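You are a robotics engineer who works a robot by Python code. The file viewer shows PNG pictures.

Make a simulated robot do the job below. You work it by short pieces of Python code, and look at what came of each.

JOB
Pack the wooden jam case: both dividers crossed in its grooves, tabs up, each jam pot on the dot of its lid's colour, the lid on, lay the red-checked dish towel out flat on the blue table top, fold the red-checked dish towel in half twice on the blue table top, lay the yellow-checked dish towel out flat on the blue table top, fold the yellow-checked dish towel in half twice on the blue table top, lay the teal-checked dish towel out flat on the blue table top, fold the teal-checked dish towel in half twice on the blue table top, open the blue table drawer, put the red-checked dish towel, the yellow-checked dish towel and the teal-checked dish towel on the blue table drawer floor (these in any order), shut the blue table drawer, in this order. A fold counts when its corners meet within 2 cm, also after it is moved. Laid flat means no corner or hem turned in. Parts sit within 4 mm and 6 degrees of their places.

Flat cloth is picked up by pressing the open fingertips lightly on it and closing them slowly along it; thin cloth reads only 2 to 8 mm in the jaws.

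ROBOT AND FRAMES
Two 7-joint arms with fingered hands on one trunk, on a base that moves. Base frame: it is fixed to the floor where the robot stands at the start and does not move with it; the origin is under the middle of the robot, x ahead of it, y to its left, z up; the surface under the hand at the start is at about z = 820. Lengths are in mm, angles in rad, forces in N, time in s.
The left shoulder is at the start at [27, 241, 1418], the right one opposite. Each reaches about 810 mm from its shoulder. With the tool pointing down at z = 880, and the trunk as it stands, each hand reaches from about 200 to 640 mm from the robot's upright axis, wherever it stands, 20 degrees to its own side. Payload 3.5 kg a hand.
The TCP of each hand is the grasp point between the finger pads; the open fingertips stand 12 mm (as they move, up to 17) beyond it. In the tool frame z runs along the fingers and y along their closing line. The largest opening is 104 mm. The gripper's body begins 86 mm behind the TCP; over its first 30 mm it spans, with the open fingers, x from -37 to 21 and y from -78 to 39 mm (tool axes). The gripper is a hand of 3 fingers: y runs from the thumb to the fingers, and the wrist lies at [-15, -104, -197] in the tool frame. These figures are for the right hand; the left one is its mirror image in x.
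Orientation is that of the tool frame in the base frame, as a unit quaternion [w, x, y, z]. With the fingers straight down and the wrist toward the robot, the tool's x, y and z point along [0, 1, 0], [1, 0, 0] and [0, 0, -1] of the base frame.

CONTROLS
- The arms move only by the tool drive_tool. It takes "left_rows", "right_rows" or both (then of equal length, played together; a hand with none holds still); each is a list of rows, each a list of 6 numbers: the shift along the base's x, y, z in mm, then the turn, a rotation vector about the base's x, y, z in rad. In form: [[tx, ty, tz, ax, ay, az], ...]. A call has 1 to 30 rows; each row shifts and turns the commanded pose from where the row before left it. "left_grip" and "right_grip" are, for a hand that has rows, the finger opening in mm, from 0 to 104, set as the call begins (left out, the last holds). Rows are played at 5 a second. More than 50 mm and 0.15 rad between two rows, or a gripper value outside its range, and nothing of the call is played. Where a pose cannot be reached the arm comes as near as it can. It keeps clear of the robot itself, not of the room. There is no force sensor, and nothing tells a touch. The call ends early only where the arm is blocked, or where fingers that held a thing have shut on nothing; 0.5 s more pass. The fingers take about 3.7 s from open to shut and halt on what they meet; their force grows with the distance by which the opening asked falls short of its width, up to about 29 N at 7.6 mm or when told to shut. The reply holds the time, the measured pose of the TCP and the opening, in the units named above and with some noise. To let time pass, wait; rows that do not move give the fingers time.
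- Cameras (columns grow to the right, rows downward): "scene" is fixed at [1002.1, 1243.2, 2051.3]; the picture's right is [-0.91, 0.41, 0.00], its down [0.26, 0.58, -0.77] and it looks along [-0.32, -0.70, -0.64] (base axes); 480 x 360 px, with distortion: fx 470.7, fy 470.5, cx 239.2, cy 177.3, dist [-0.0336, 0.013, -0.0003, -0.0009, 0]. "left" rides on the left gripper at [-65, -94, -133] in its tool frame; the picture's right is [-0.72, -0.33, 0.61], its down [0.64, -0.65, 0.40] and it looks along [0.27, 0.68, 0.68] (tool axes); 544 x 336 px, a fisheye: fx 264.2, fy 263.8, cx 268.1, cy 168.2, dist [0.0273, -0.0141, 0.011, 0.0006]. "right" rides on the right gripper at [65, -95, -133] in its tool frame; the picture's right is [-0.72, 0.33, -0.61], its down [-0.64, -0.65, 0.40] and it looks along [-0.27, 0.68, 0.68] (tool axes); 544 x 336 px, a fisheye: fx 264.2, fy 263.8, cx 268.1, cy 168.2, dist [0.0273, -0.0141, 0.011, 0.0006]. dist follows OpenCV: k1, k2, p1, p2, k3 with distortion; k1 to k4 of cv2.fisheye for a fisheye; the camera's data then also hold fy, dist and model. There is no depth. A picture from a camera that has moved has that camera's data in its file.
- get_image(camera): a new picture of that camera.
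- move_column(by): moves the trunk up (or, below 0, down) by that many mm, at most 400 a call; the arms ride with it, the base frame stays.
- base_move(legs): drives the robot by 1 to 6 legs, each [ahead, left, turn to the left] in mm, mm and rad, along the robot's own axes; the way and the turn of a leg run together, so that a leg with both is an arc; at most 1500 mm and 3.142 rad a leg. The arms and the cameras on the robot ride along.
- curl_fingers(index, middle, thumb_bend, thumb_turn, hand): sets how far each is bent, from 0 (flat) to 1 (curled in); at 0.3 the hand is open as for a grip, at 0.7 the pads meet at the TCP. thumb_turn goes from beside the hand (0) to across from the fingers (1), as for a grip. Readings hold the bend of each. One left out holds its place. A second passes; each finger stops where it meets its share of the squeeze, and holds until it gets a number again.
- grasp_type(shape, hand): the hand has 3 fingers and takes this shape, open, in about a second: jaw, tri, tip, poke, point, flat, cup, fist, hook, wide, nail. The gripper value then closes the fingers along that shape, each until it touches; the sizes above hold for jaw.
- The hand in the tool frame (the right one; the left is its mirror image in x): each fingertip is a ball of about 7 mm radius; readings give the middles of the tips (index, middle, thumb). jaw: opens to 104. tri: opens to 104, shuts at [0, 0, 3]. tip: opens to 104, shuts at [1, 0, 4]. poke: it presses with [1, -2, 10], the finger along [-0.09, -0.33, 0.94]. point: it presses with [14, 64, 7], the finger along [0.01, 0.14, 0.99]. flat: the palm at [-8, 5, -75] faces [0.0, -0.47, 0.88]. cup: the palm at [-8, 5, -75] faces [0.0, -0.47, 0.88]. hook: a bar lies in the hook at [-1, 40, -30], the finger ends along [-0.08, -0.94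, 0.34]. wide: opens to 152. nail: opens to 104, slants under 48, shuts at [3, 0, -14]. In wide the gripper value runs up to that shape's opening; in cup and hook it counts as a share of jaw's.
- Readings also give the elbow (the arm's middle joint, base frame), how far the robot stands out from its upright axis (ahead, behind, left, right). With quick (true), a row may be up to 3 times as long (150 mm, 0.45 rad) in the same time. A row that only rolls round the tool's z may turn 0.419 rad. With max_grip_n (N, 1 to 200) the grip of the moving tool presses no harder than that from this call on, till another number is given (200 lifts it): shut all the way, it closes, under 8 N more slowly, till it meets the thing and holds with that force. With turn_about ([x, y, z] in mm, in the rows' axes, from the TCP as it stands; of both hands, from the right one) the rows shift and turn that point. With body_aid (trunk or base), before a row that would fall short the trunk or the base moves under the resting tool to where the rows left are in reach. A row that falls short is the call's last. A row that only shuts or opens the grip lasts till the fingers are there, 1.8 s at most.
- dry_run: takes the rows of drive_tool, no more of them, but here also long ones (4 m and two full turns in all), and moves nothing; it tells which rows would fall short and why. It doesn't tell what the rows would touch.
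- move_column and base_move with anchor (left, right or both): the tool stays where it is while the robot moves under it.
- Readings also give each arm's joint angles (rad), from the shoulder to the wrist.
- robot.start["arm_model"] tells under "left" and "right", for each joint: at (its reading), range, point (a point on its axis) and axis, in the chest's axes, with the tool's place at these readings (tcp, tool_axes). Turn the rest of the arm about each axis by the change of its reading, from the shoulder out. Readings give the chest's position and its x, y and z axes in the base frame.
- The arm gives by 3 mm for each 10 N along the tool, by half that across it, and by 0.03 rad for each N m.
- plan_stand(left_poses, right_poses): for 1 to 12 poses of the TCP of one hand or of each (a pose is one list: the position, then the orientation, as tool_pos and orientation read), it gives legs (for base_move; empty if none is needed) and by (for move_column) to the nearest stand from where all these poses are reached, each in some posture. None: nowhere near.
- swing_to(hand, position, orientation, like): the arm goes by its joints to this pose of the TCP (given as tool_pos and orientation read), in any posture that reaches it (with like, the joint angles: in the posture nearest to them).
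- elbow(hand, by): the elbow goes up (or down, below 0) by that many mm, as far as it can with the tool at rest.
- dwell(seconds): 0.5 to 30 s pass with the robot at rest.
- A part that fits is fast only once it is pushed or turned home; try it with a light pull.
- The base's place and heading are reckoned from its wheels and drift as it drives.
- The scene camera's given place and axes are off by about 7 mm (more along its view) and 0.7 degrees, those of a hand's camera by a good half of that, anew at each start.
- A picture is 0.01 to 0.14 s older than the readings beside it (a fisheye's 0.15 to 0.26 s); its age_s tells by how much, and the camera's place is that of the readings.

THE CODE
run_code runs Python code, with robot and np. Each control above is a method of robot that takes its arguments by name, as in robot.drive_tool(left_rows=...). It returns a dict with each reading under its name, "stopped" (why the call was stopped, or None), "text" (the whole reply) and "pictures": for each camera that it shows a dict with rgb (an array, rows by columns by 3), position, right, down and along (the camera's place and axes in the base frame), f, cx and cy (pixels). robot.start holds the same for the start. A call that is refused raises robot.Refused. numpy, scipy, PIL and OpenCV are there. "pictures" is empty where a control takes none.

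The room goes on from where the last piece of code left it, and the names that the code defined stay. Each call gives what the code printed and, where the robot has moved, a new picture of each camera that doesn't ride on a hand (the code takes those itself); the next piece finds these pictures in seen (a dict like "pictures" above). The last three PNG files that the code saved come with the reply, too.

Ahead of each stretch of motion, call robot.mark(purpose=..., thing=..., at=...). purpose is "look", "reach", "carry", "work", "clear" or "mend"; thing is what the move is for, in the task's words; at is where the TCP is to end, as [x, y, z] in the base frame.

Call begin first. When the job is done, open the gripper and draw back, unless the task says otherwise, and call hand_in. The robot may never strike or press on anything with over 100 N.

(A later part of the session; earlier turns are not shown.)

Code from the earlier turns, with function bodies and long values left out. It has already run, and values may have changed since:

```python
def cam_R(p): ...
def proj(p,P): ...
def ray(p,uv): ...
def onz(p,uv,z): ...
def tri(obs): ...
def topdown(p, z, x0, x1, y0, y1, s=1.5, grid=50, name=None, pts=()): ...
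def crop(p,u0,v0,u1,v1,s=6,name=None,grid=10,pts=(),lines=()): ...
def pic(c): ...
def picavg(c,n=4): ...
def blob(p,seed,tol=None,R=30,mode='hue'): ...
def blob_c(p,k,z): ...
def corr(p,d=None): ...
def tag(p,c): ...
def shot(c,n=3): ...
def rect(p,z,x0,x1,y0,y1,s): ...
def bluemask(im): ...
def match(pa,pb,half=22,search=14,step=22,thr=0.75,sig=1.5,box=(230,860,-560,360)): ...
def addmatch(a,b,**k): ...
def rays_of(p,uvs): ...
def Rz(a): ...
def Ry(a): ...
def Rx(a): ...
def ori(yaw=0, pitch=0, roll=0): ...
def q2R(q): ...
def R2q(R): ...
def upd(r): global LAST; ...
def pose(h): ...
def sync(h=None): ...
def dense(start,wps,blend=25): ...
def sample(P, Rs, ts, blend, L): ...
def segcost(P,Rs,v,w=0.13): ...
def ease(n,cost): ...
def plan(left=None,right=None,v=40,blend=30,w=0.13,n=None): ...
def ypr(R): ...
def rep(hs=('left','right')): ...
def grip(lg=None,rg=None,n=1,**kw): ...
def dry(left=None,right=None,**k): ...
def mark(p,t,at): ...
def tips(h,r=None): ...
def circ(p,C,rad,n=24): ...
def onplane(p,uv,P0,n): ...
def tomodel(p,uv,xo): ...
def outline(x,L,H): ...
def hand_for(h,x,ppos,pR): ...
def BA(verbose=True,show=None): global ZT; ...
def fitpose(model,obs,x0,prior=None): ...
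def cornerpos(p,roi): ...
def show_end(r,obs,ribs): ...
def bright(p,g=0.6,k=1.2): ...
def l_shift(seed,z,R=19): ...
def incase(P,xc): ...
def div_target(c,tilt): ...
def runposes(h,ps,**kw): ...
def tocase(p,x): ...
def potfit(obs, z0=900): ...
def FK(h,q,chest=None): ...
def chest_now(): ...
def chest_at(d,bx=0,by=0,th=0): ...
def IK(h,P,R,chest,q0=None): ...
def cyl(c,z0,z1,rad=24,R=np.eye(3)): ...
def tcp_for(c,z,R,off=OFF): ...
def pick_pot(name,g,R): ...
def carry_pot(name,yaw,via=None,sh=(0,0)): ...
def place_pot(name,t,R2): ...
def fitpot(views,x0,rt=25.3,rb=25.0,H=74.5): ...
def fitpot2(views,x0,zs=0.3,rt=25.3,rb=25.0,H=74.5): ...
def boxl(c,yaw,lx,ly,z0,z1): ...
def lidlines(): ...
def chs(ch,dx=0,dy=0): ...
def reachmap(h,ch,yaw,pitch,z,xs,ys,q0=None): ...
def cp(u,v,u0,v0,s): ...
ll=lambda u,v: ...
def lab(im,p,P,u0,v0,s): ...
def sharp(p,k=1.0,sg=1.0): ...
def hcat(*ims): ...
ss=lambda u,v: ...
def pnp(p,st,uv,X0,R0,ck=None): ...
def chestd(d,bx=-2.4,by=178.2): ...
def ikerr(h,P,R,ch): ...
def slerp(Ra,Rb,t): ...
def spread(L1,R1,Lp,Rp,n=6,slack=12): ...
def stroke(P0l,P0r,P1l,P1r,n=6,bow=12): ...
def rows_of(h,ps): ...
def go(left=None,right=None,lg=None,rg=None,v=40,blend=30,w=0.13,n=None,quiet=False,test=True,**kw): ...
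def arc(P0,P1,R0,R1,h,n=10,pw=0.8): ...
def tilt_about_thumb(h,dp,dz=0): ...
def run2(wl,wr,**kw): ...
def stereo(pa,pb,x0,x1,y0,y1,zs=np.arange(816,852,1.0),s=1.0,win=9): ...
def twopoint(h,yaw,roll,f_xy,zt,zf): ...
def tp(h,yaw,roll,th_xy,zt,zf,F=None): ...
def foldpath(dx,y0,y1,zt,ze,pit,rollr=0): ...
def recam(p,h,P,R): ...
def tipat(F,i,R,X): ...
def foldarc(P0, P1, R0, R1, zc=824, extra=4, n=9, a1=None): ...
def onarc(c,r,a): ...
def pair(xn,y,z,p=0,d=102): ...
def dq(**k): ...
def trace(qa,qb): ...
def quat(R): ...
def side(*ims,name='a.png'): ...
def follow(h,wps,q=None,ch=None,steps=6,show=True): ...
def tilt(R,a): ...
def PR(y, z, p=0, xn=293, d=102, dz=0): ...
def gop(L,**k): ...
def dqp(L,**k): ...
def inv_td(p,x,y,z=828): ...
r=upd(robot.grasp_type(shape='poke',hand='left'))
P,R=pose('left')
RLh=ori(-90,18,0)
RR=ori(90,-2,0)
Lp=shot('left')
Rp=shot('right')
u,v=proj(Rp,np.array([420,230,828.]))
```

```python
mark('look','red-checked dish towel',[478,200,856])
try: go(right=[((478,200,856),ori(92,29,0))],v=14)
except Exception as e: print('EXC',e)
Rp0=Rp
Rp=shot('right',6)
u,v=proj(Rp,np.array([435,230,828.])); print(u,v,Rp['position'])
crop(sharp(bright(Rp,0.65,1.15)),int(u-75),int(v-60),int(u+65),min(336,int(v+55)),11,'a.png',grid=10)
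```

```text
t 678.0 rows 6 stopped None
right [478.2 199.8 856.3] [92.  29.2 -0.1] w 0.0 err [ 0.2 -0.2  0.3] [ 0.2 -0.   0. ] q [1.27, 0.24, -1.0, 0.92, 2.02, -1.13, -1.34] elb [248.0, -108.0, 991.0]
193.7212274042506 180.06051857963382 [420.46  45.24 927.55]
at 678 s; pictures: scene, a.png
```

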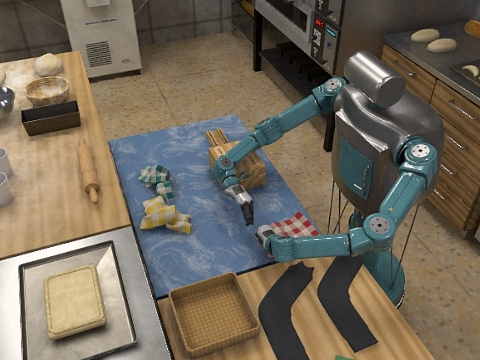

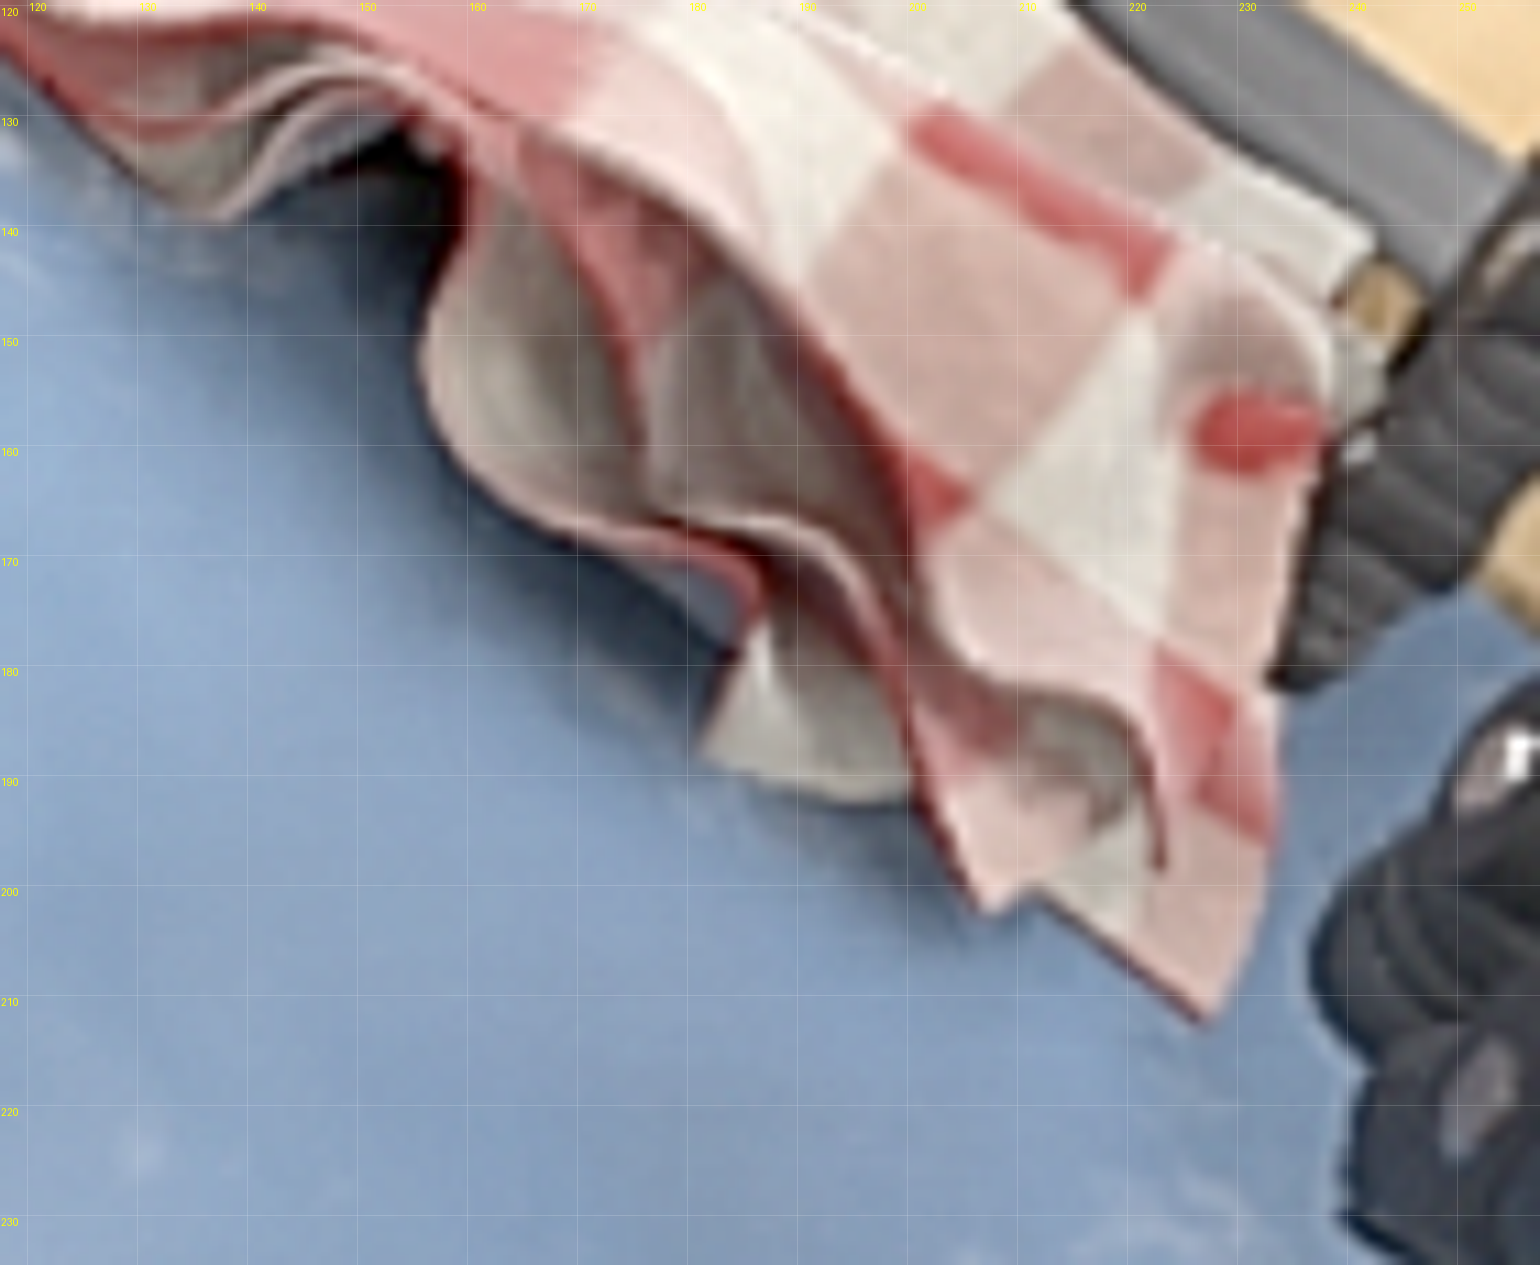

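```python
for nm,a,b in (('white tip',(191.5,225),(181,188.5)),('white top',(195.7,216.5),(186.5,176.5)),('L2',(213,235),(207.5,202.5)),('L4',(230,239.5),(227.5,212.5)),('L4 w/p',(223.5,234.5),(220,206.5)),('L3',(227.7,226.5),(223.3,198.5)),('L4 r/p',(237.5,219.5),(233,196.5)),('big white',(168.5,197),(155.5,152)),('w/p 3rd',(175,207),(164,165)),('ruck3',(161,176),(149,126))):
    X,res=tri([(Rp0,a),(Rp,b)]); print(nm,X.round(1),res)
crop(sharp(bright(Rp,0.55,1.3)),160,155,235,215,20,'a.png',grid=5)
```

```text
white tip [431.5 221.5 819.7] [[-0.0, -0.0], [0.1, 0.0]]
white top [428.6 222.9 830.1] [[-0.1, -0.0], [0.1, 0.0]]
L2 [454.2 224.5 823.5] [[0.3, 0.0], [-0.4, -0.1]]
L4 [474.7 236.9 821.3] [[0.4, 0.1], [-0.5, -0.1]]
L4 w/p [466.7 238.6 820.1] [[0.5, 0.1], [-0.6, -0.1]]
L3 [466.7 249.4 822.8] [[-0.1, -0.0], [0.1, 0.0]]
L4 r/p [478.6 277.3 817.4] [[-0.3, -0.1], [0.4, 0.1]]
big white [398.5 223.3 827.7] [[0.1, 0.0], [-0.1, -0.0]]
w/p 3rd [409.4 222.6 824.3] [[0.7, 0.0], [-0.8, -0.1]]
ruck3 [381.5 226.7 838.3] [[0.3, 0.0], [-0.3, -0.0]]
at 678 s; pictures: a.png
```

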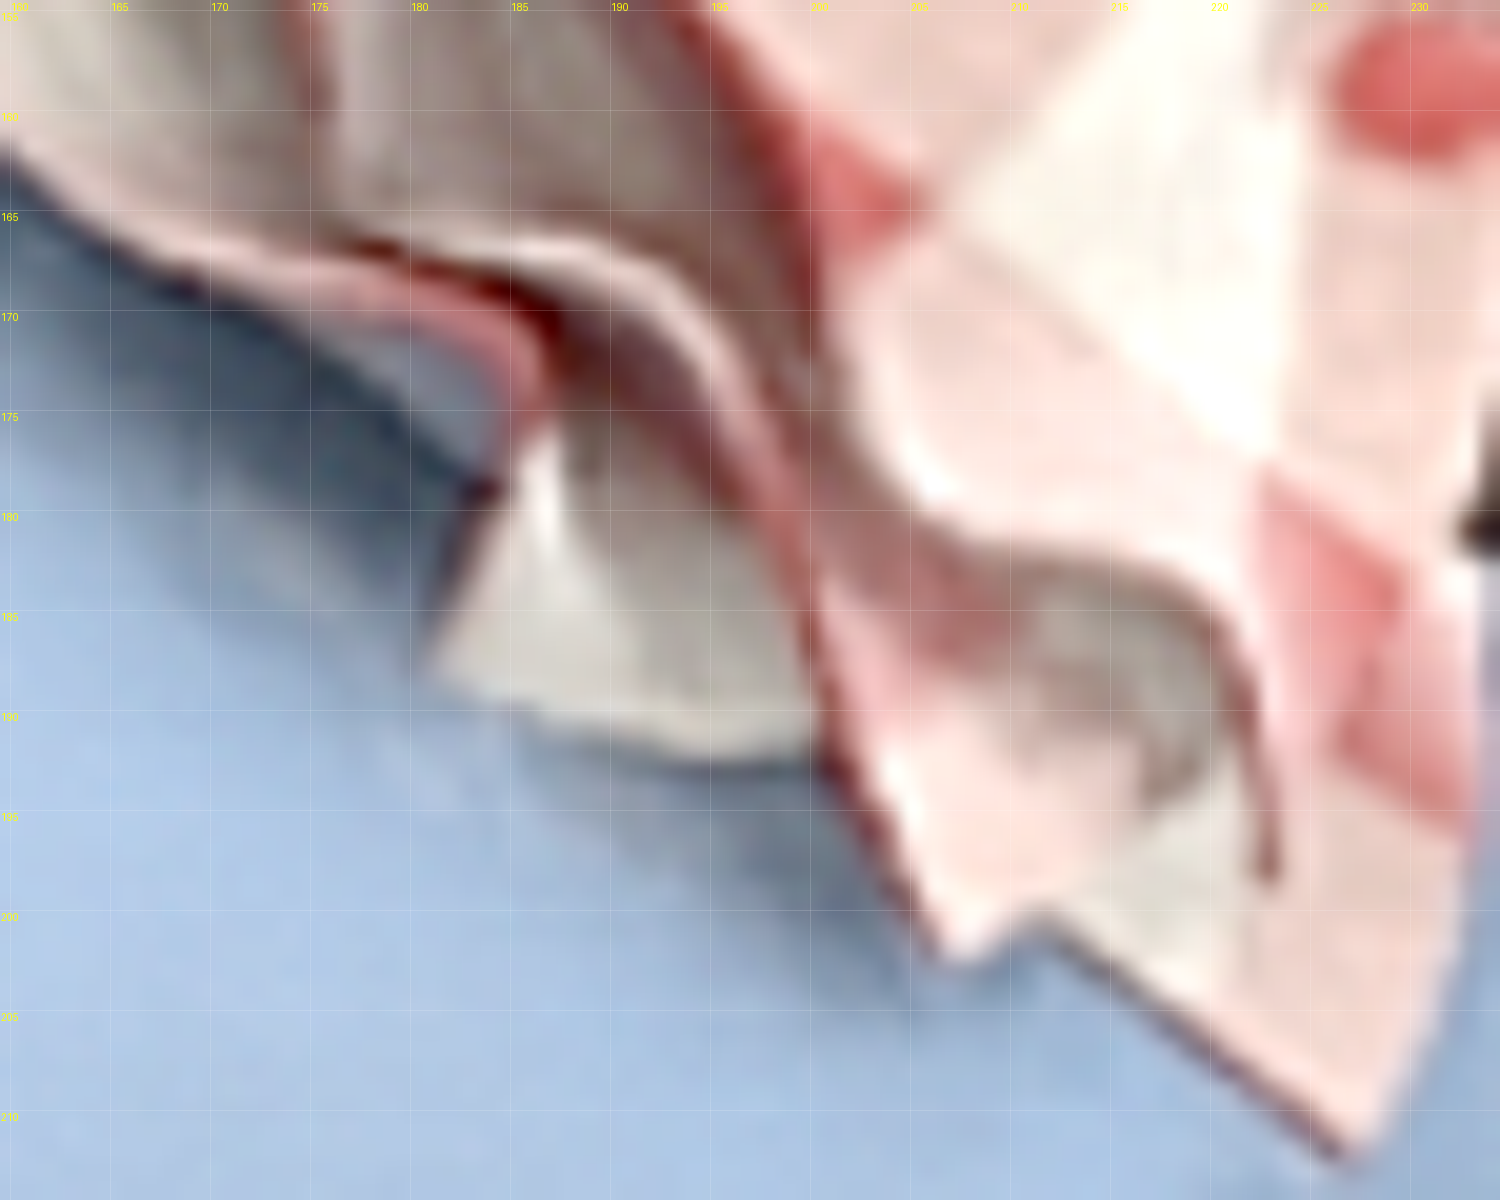

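```python
mark('mend','red-checked dish towel',[458,246,875])
try:
    go(left=[((476,302,870),RLh),((470,400,960),ori(-70,10,0))],right=[((478,205,870),ori(85,22,0)),((470,225,895),ori(40,8,0))],rg=28,v=22,max_grip_n=26)
    r=upd(robot.grasp_type(shape='jaw',hand='left'))
    go(right=[((460,244,878),ori(5,0,0))],left=[((470,440,990),ori(-65,15,0))],lg=36,v=20)
except Exception as e: print('EXC',e)
Rp0=Rp
S=shot('scene',4);Rp=shot('right',4);Lp=shot('left',4)
print(tips('right'))
u,v=proj(Rp,np.array([450,240,830.])); print(u,v,Rp['position'])
crop(sharp(bright(Rp,0.75,1.1)),int(u-70),int(v-70),int(u+70),min(336,int(v+55)),10,'a.png',grid=10)
crop(sharp(bright(S,0.8,1.1)),245,205,305,260,18,'c.png',grid=5)
```

```text
t 680.4 rows 10 stopped None
left [468.6 399.7 961.3] [-70.3  10.2  -0. ] w 0.0 err [-1.4 -0.3  1.3] [-0.2 -0.1 -0.3] q [1.76, 0.92, -1.51, 1.44, 2.15, -1.03, -0.87] elb [179.0, 644.0, 1122.0]
right [470.9 224.4 894.7] [40.1  8.4 -0. ] w 27.9 err [ 0.9 -0.6 -0.3] [ 0.2 -0.3  0.1] q [1.52, 0.32, -1.39, 1.6, 0.87, -1.01, 0.67] elb [266.0, -127.0, 1053.0]
t 683.3 rows 7 stopped None
left [468.3 440.  991.1] [-65.1  15.1  -0. ] w 34.2 err [-1.7  0.   1.1] [-0.1  0.  -0.1] q [1.75, 1.04, -1.44, 1.45, 2.21, -1.03, -0.89] elb [152.0, 666.0, 1123.0]
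right [460.  243.8 878.1] [4.8 0.2 0.1] w 27.9 err [ 0.  -0.2  0.1] [ 0.1 -0.2 -0.2] q [1.52, 0.05, -1.4, 1.44, 0.68, -1.49, 1.27] elb [272.0, -46.0, 1051.0]
[[481.33 251.81 873.4 ]
 [482.77 234.57 873.68]
 [438.02 242.77 875.51]]
217.94502924623436 240.55097570497244 [ 356.95  297.2  1014.07]
at 683 s; pictures: scene, a.png, c.png
```

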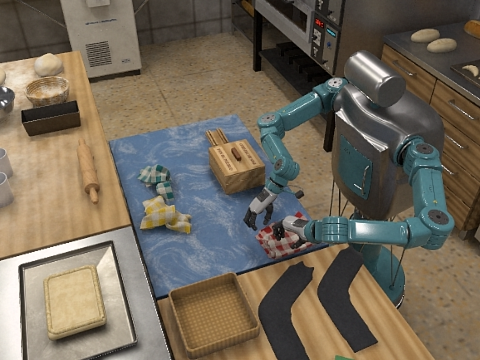

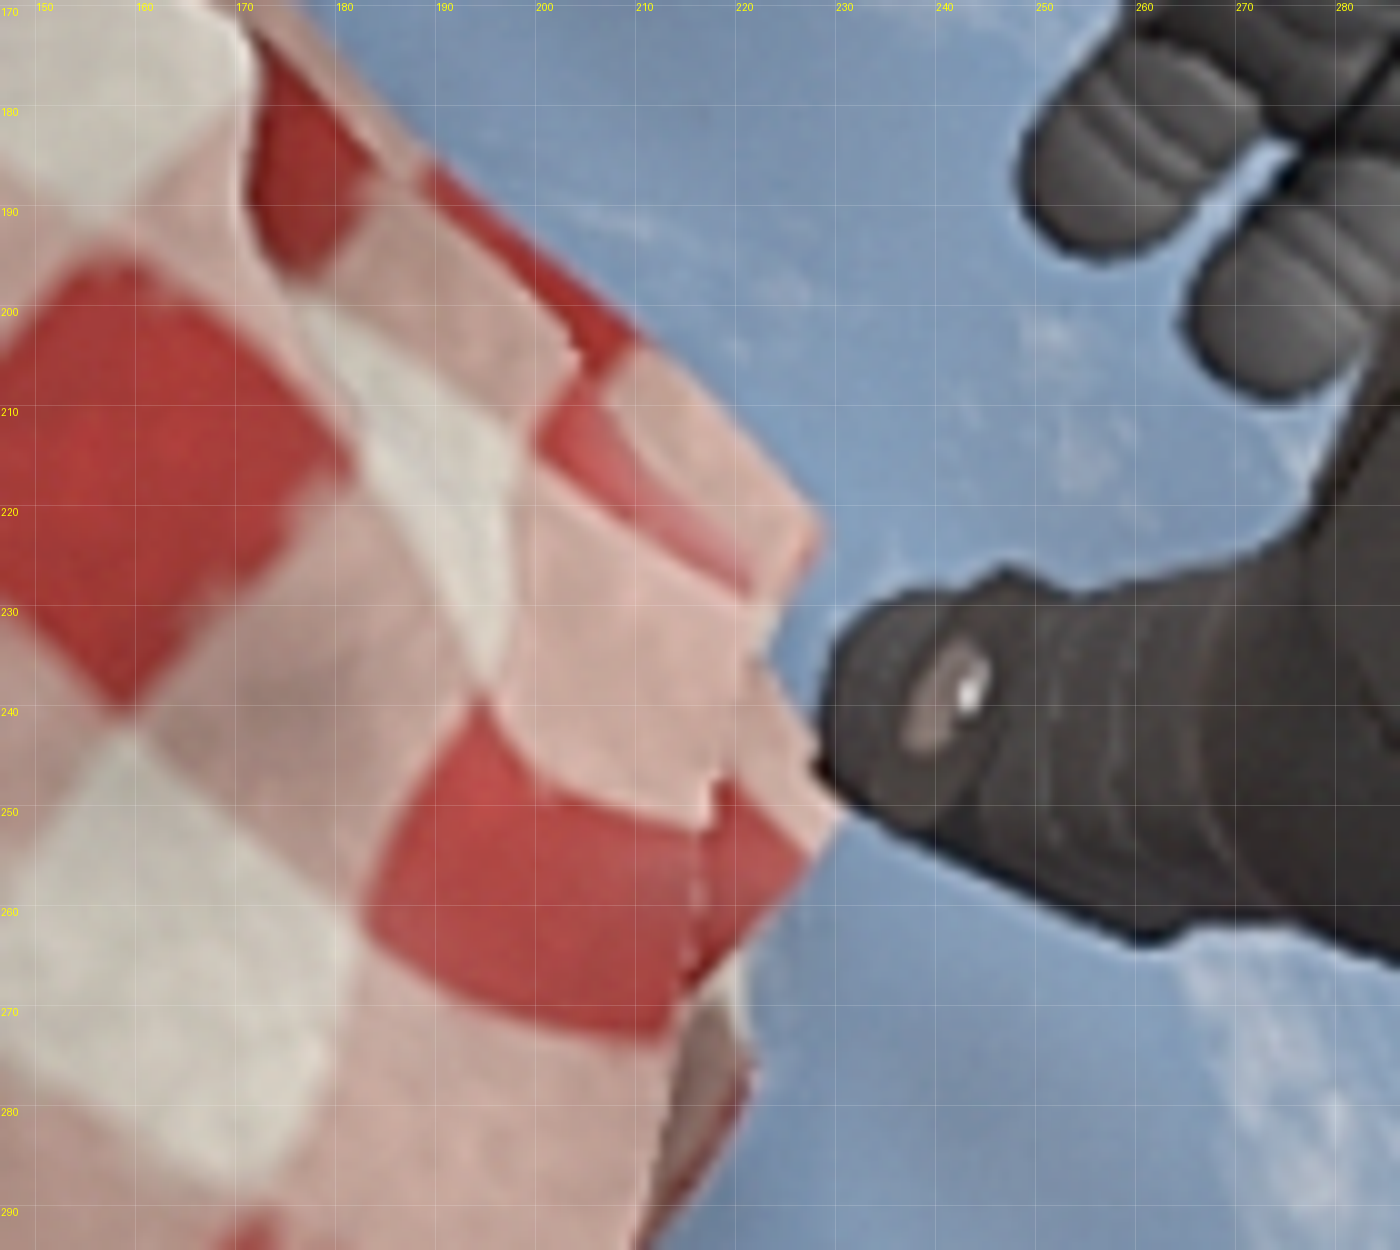

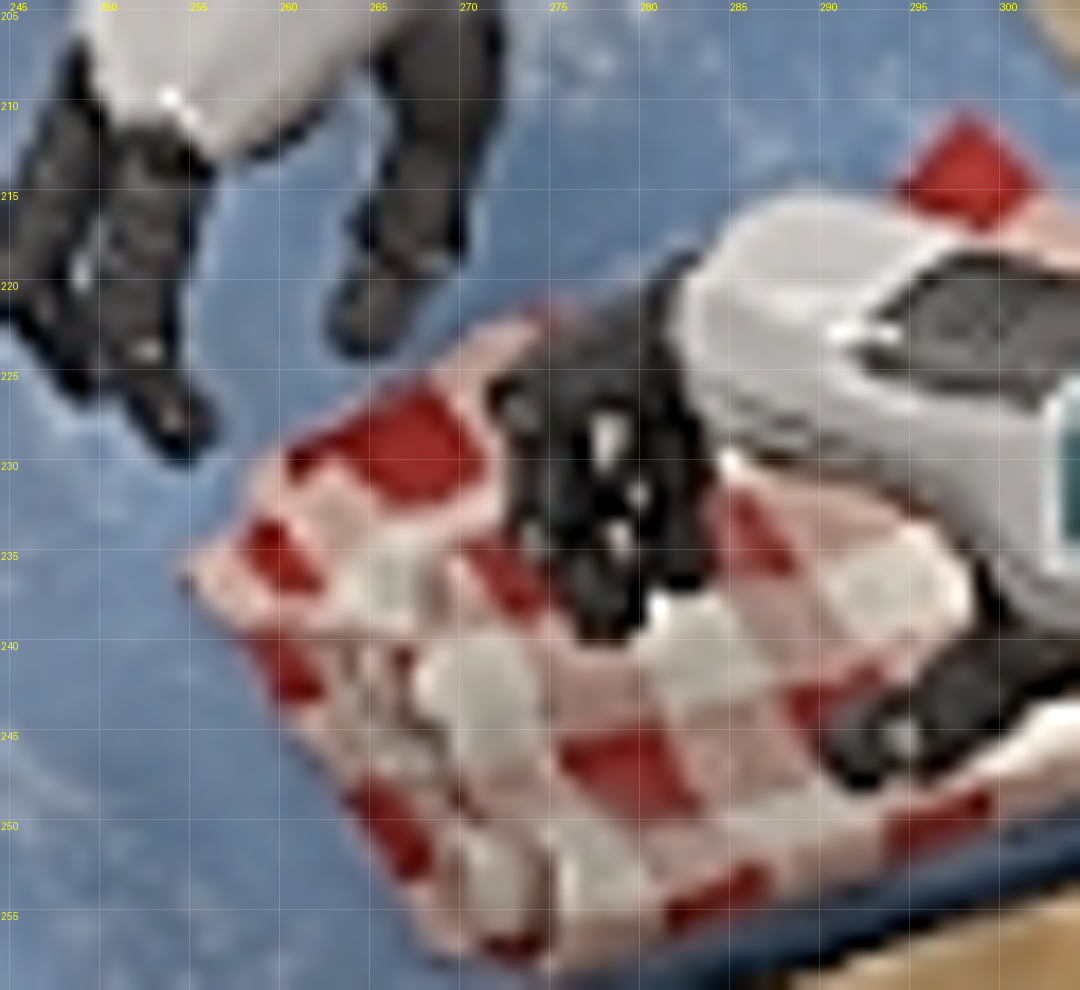

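```python
for nm,a,b in (('row/hem',(222.5,178),(200,213.5)),('valley edge',(201.3,168.5),(216.5,252)),('valley row',(206.3,164.5),(194.5,239)),('hem edge band',(220.5,186),(221.7,229.5)),('hem row',(230,184),(205,207.5)),('L2',(207.5,202.5),(231.5,251)),('L4',(227.5,212.5),(229,222))):
    X,res=tri([(Rp0,a),(Rp,b)]); print(nm,X.round(1),res)
```

```text
row/hem [456.4 264.8 830.7] [[0.7, 0.2], [-0.5, 0.7]]
valley edge [435.8 238.2 837. ] [[2.6, 0.9], [-1.6, 2.4]]
valley row [436.1 256.9 833.3] [[0.2, 0.1], [-0.1, 0.2]]
hem edge band [456.8 243.6 833.5] [[1.2, 0.3], [-0.8, 1.0]]
hem row [464.5 264.5 830.8] [[-0.2, -0.0], [0.1, -0.2]]
L2 [454.  223.3 824.3] [[-0.4, -0.1], [0.2, -0.3]]
L4 [475.5 238.  820.9] [[0.1, 0.0], [-0.1, 0.1]]
at 683 s; pictures: none, as the robot has not moved
```

```python
RR=ori(3,-8,0)
mark('mend','red-checked dish towel',[455,251,839])
try:
    go(right=[((455,251,855),RR),((455,251,839),RR)],v=10,quiet=True); print(tips('right'))
    grip(rg=0,max_grip_n=26)
    go(right=[((452,250,890),ori(3,0,0))],v=12)
except Exception as e: print('EXC',e)
S=shot('scene',3);Rp=shot('right',3);Lp=shot('left',3)
crop(bright(Rp,0.75,1.1),100,110,340,336,5,'a.png',grid=10)
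crop(bright(Lp,0.75,1.1),250,20,500,260,5,'b.png',grid=10)
```

```text
[[476.53 258.06 830.56]
 [477.39 240.78 830.9 ]
 [433.65 250.66 838.8 ]]
t 687.0 stopped None [('right', 0.0, [455.8, 250.9, 838.5])]
t 688.9 rows 6 stopped None
right [452.7 249.7 889.9] [2.8 0.  0.2] w 0.0 err [ 0.7 -0.3 -0.1] [ 0.2  0.  -0.2] q [1.55, 0.03, -1.41, 1.45, 0.7, -1.54, 1.32] elb [274.0, -39.0, 1059.0]
at 689 s; pictures: scene, a.png, b.png
```

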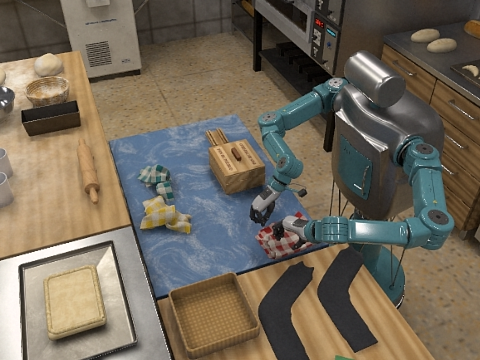

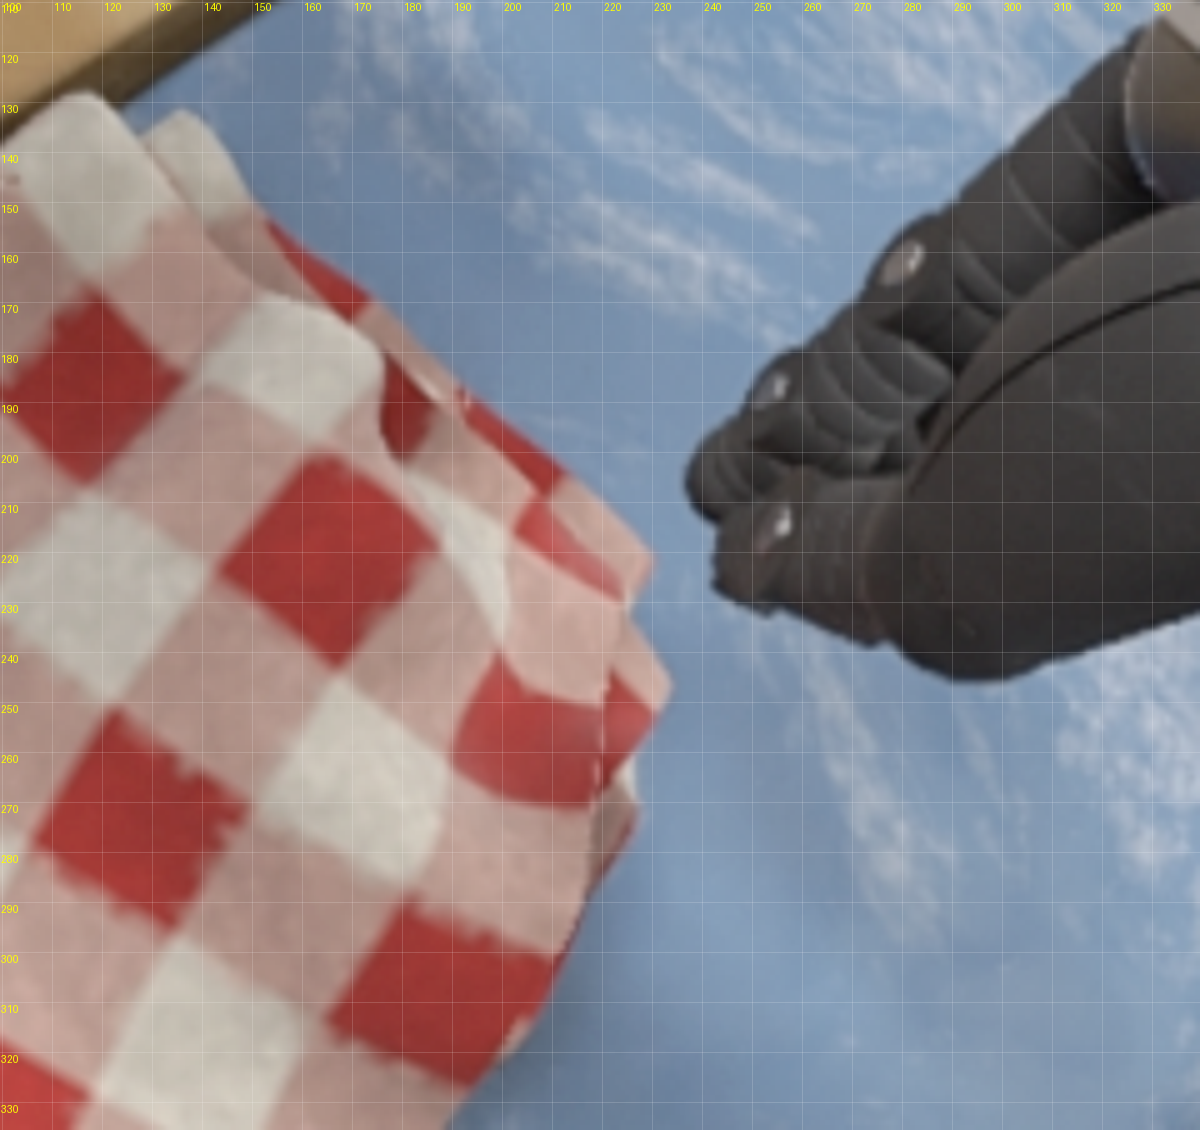

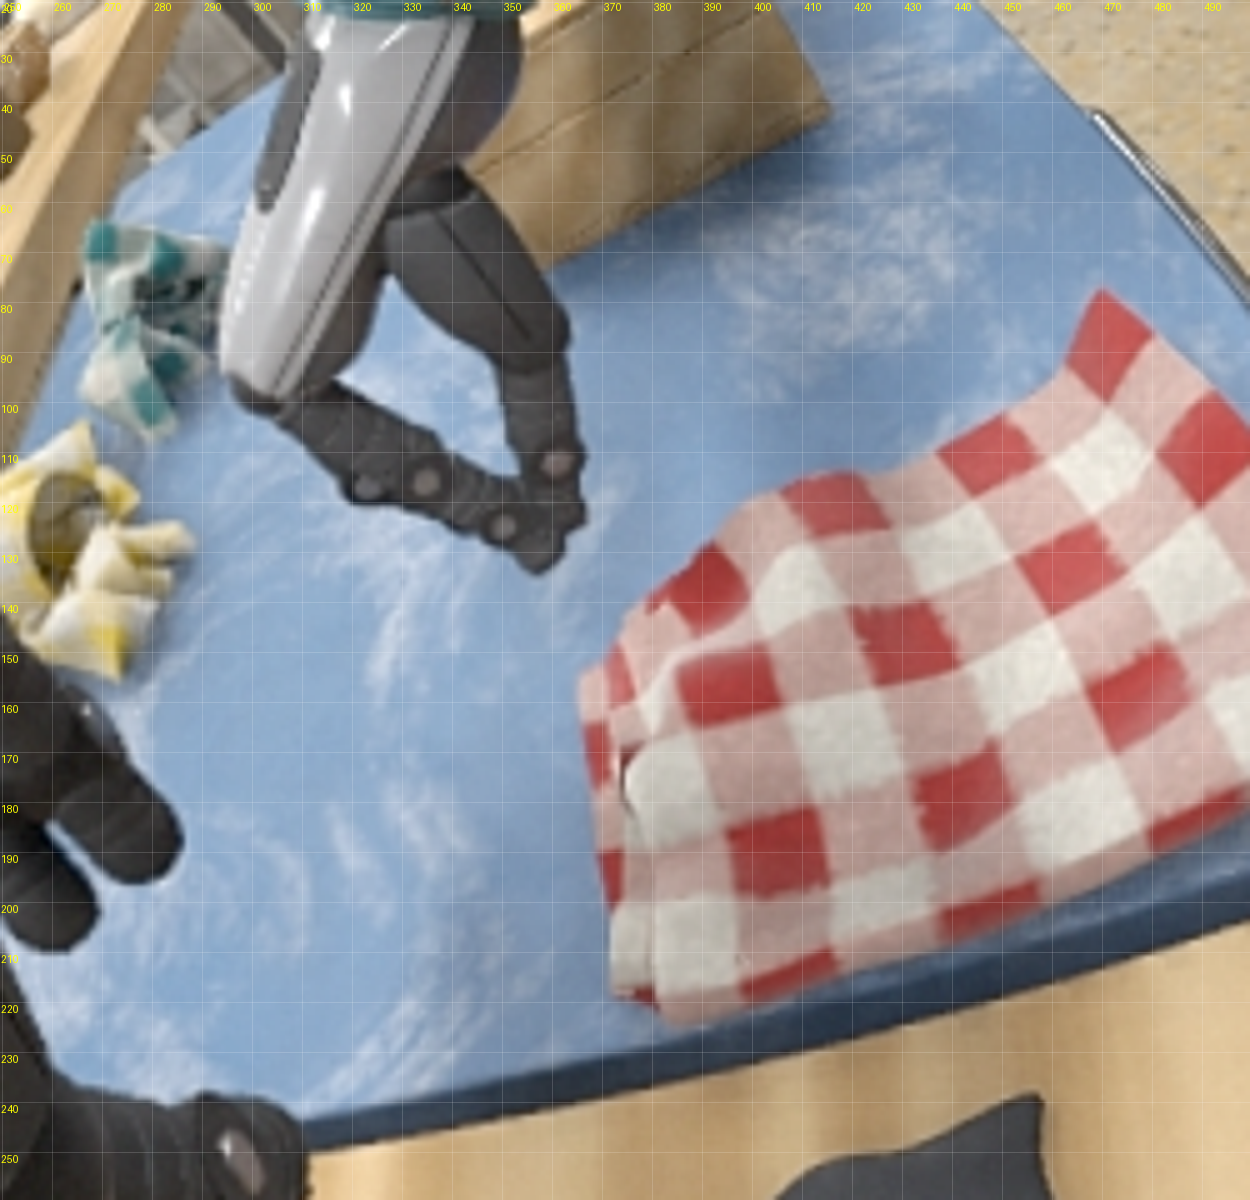

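```python
RR=ori(5,0,0)
mark('mend','red-checked dish towel',[291,226,838])
try:
    go(right=[((370,235,895),RR),((291,226,872),RR)],rg=30,v=24,quiet=True)
except Exception as e: print('EXC',e)
Rp=shot('right',3);Lp=shot('left',3); print(tips('right'))
u,v=proj(Rp,np.array([290,222,838.])); print(u,v)
crop(bright(Rp,0.75,1.1),int(u-90),int(v-80),int(u+90),min(336,int(v+60)),7,'a.png',grid=10,pts=[(269,225,835),(313,234,835),(314,217,835)])
u,v=proj(Lp,np.array([290,222,838.])); print(u,v)
crop(bright(Lp,0.75,1.1),int(u-50),max(0,int(v-50)),int(u+50),int(v+50),9,'b.png',grid=10,pts=[(269,225,835),(313,234,835),(314,217,835)])
```

```text
[[312.76 233.35 868.08]
 [314.73 216.36 868.19]
 [269.08 224.15 869.21]]
231.91777521266317 229.24695905549302
472.05684947258135 85.22566962557305
at 691 s; pictures: scene, a.png, b.png
```

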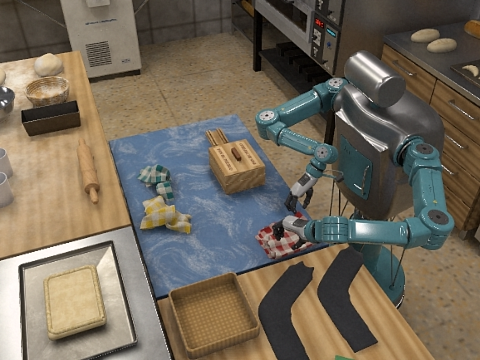

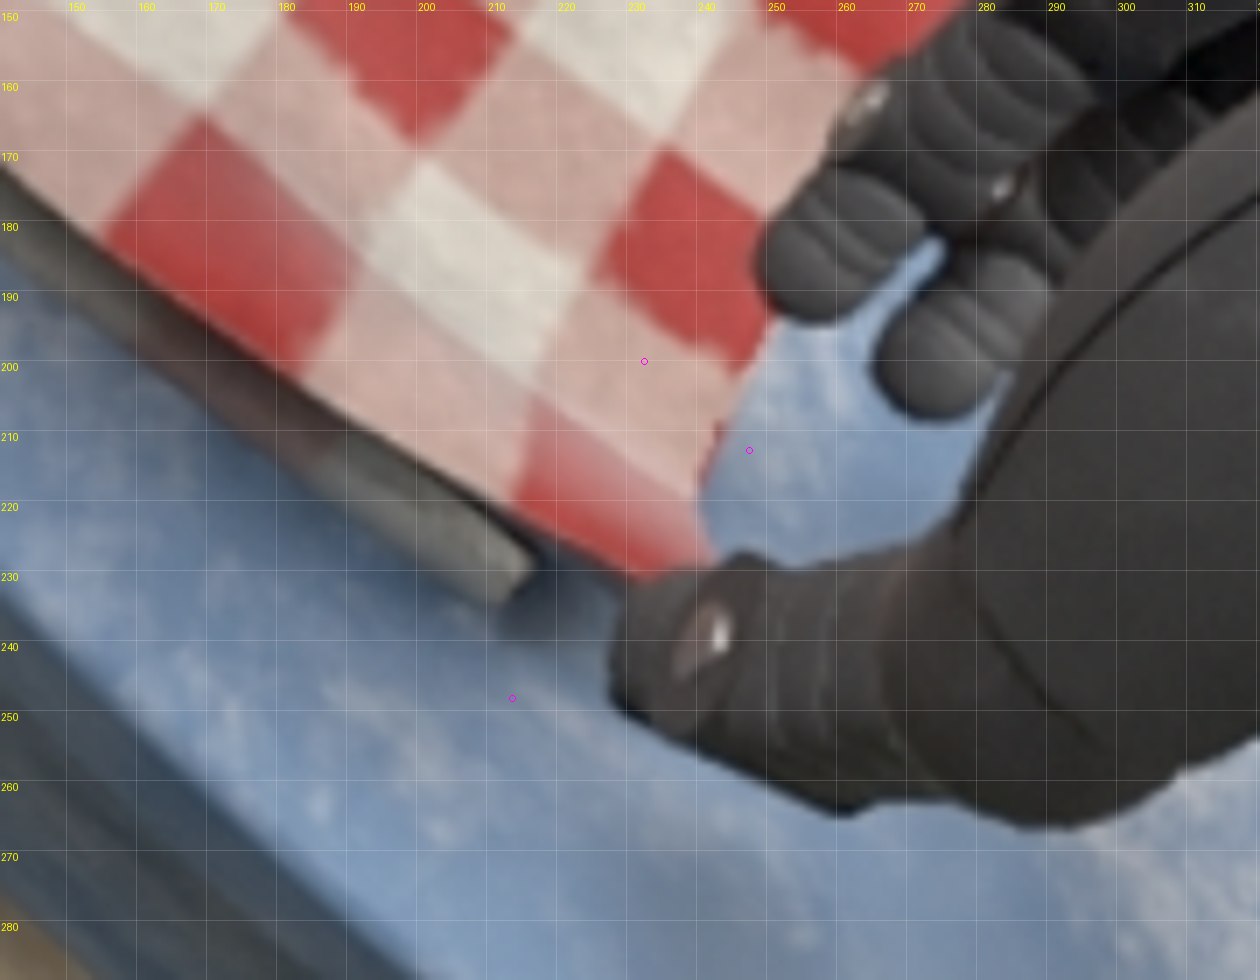

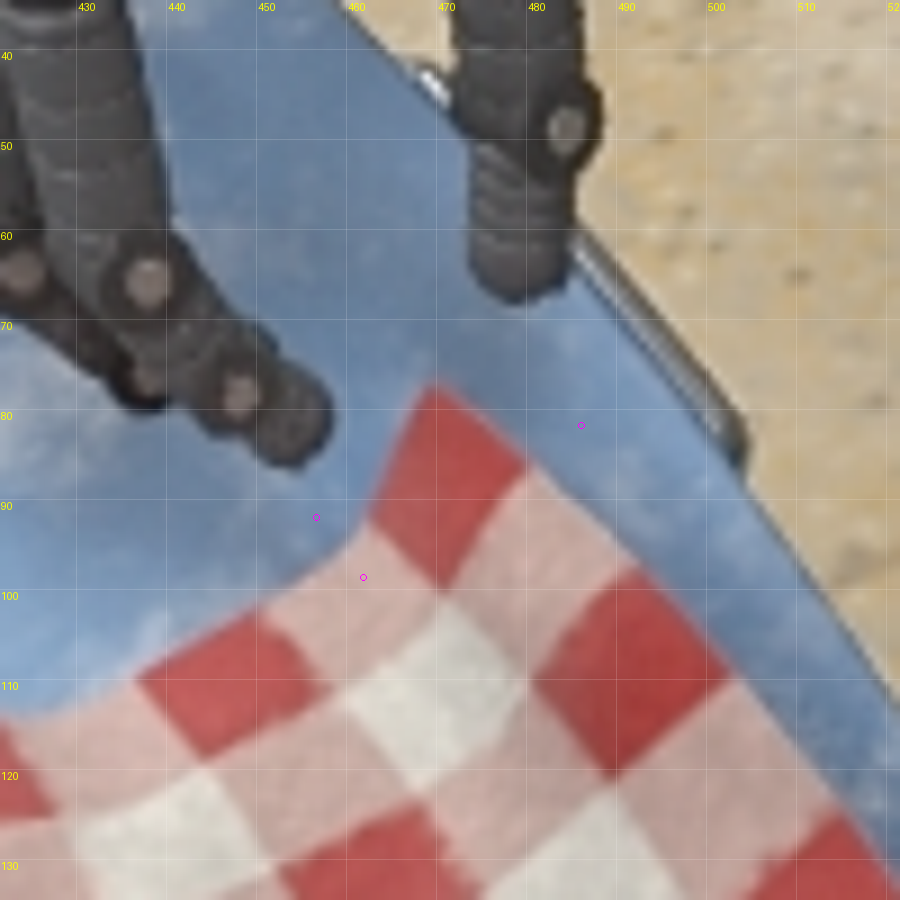

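```python
try:
    go(right=[((294,226,840),RR)],v=10,quiet=True); print(tips('right'))
    grip(rg=0,max_grip_n=26)
    go(right=[((305,222,900),RR)],v=14)
except Exception as e: print('EXC',e)
Rp=shot('right',2);Lp=shot('left',2)
crop(bright(Rp,0.75,1.1),0,60,340,336,3,'a.png',grid=0)
crop(bright(Lp,0.75,1.1),280,0,544,260,4,'b.png',grid=0)
```

```text
[[315.25 233.25 835.22]
 [317.22 216.26 835.33]
 [271.57 224.05 836.47]]
t 694.6 stopped None [('right', 0.0, [294.2, 226.0, 840.0])]
t 696.5 rows 6 stopped None
right [305.4 221.4 900. ] [4.9 0.4 0.1] w 0.0 err [ 0.4 -0.6  0. ] [ 0.1 -0.4 -0.1] q [1.66, 0.13, -1.57, 2.09, 0.83, -1.79, 1.78] elb [279.0, -71.0, 1087.0]
at 696 s; pictures: scene, a.png, b.png
```

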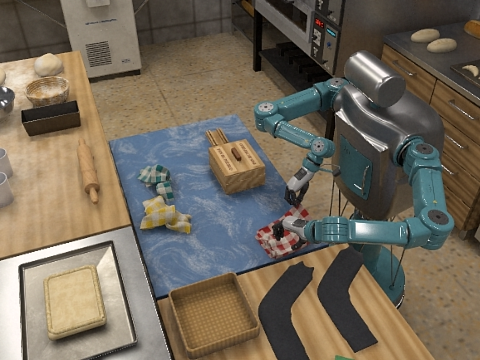

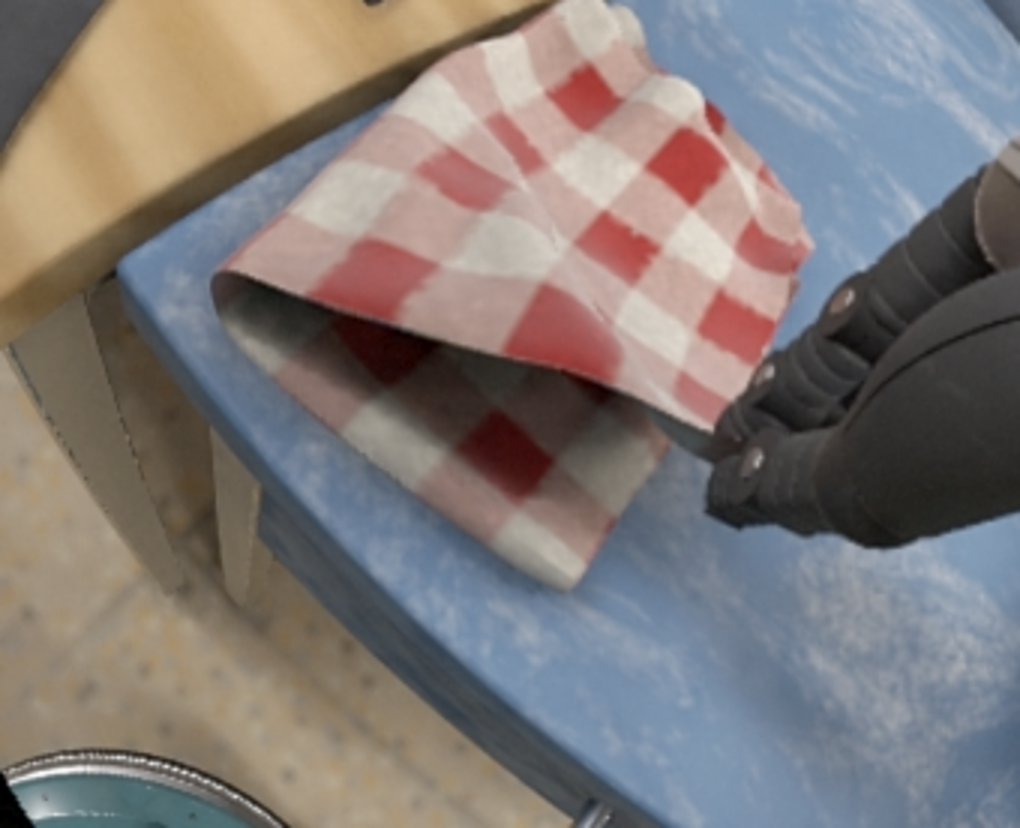

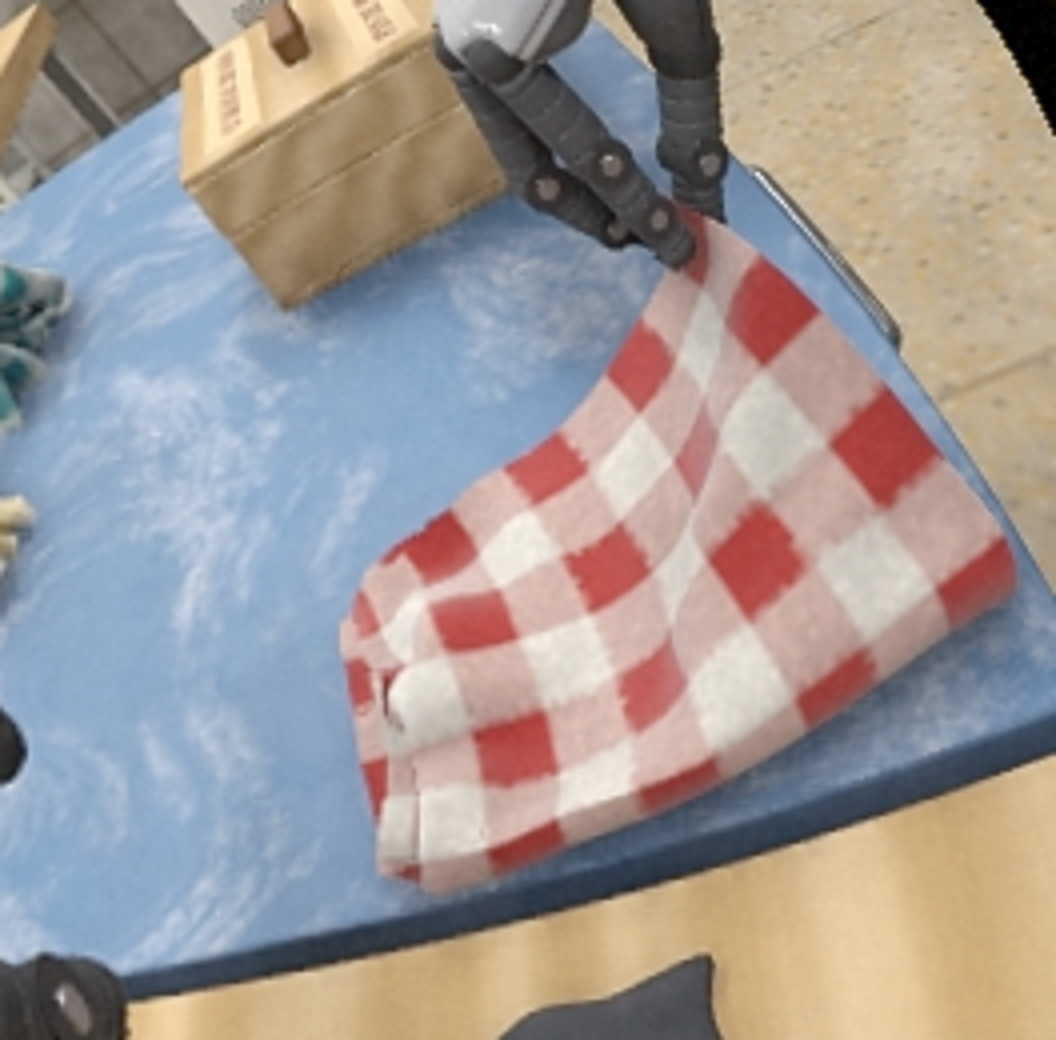

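```python
mark('mend','red-checked dish towel',[430,170,1190])
wr=[((350,220,1000),ori(30,5,0)),((420,190,1190),ori(90,20,-10))]
wl=[((470,450,1020),ori(-70,30,0)),((450,450,1030),ori(-80,50,0))]
print(dq(left=wl,right=wr,v=25))
try: go(left=wl,right=wr,v=25)
except Exception as e: print('EXC',e)
upd(robot.dwell(seconds=1.5))
S=shot('scene',3);Lp=shot('left',2);Rp=shot('right',2)
crop(bright(Lp,0.8,1.1),200,0,544,336,4,'b.png',grid=10)
crop(bright(Rp,0.8,1.1),0,100,400,336,3,'c.png',grid=10)
crop(sharp(bright(S,0.8,1.1)),230,120,320,260,9,'a.png',grid=10)
```

```text
every row is in reach
t 699.7 rows 14 stopped None
left [ 448.6  450.8 1031.5] [-79.9  49.8  -0. ] w 35.1 err [-1.4  0.8  1.5] [0.2 0.1 0.1] q [1.28, 0.98, -0.88, 1.17, 2.7, -1.34, -1.42] elb [147.0, 659.9, 1052.0]
right [ 419.2  189.6 1190.6] [90.  20.3 -9.8] w 0.0 err [-0.8 -0.4  0.6] [0.3 0.2 0.1] q [1.87, 0.38, -0.94, 1.4, 1.88, -1.27, -0.5] elb [264.0, -151.0, 1167.0]
at 703 s; pictures: scene, b.png, c.png, a.png
```

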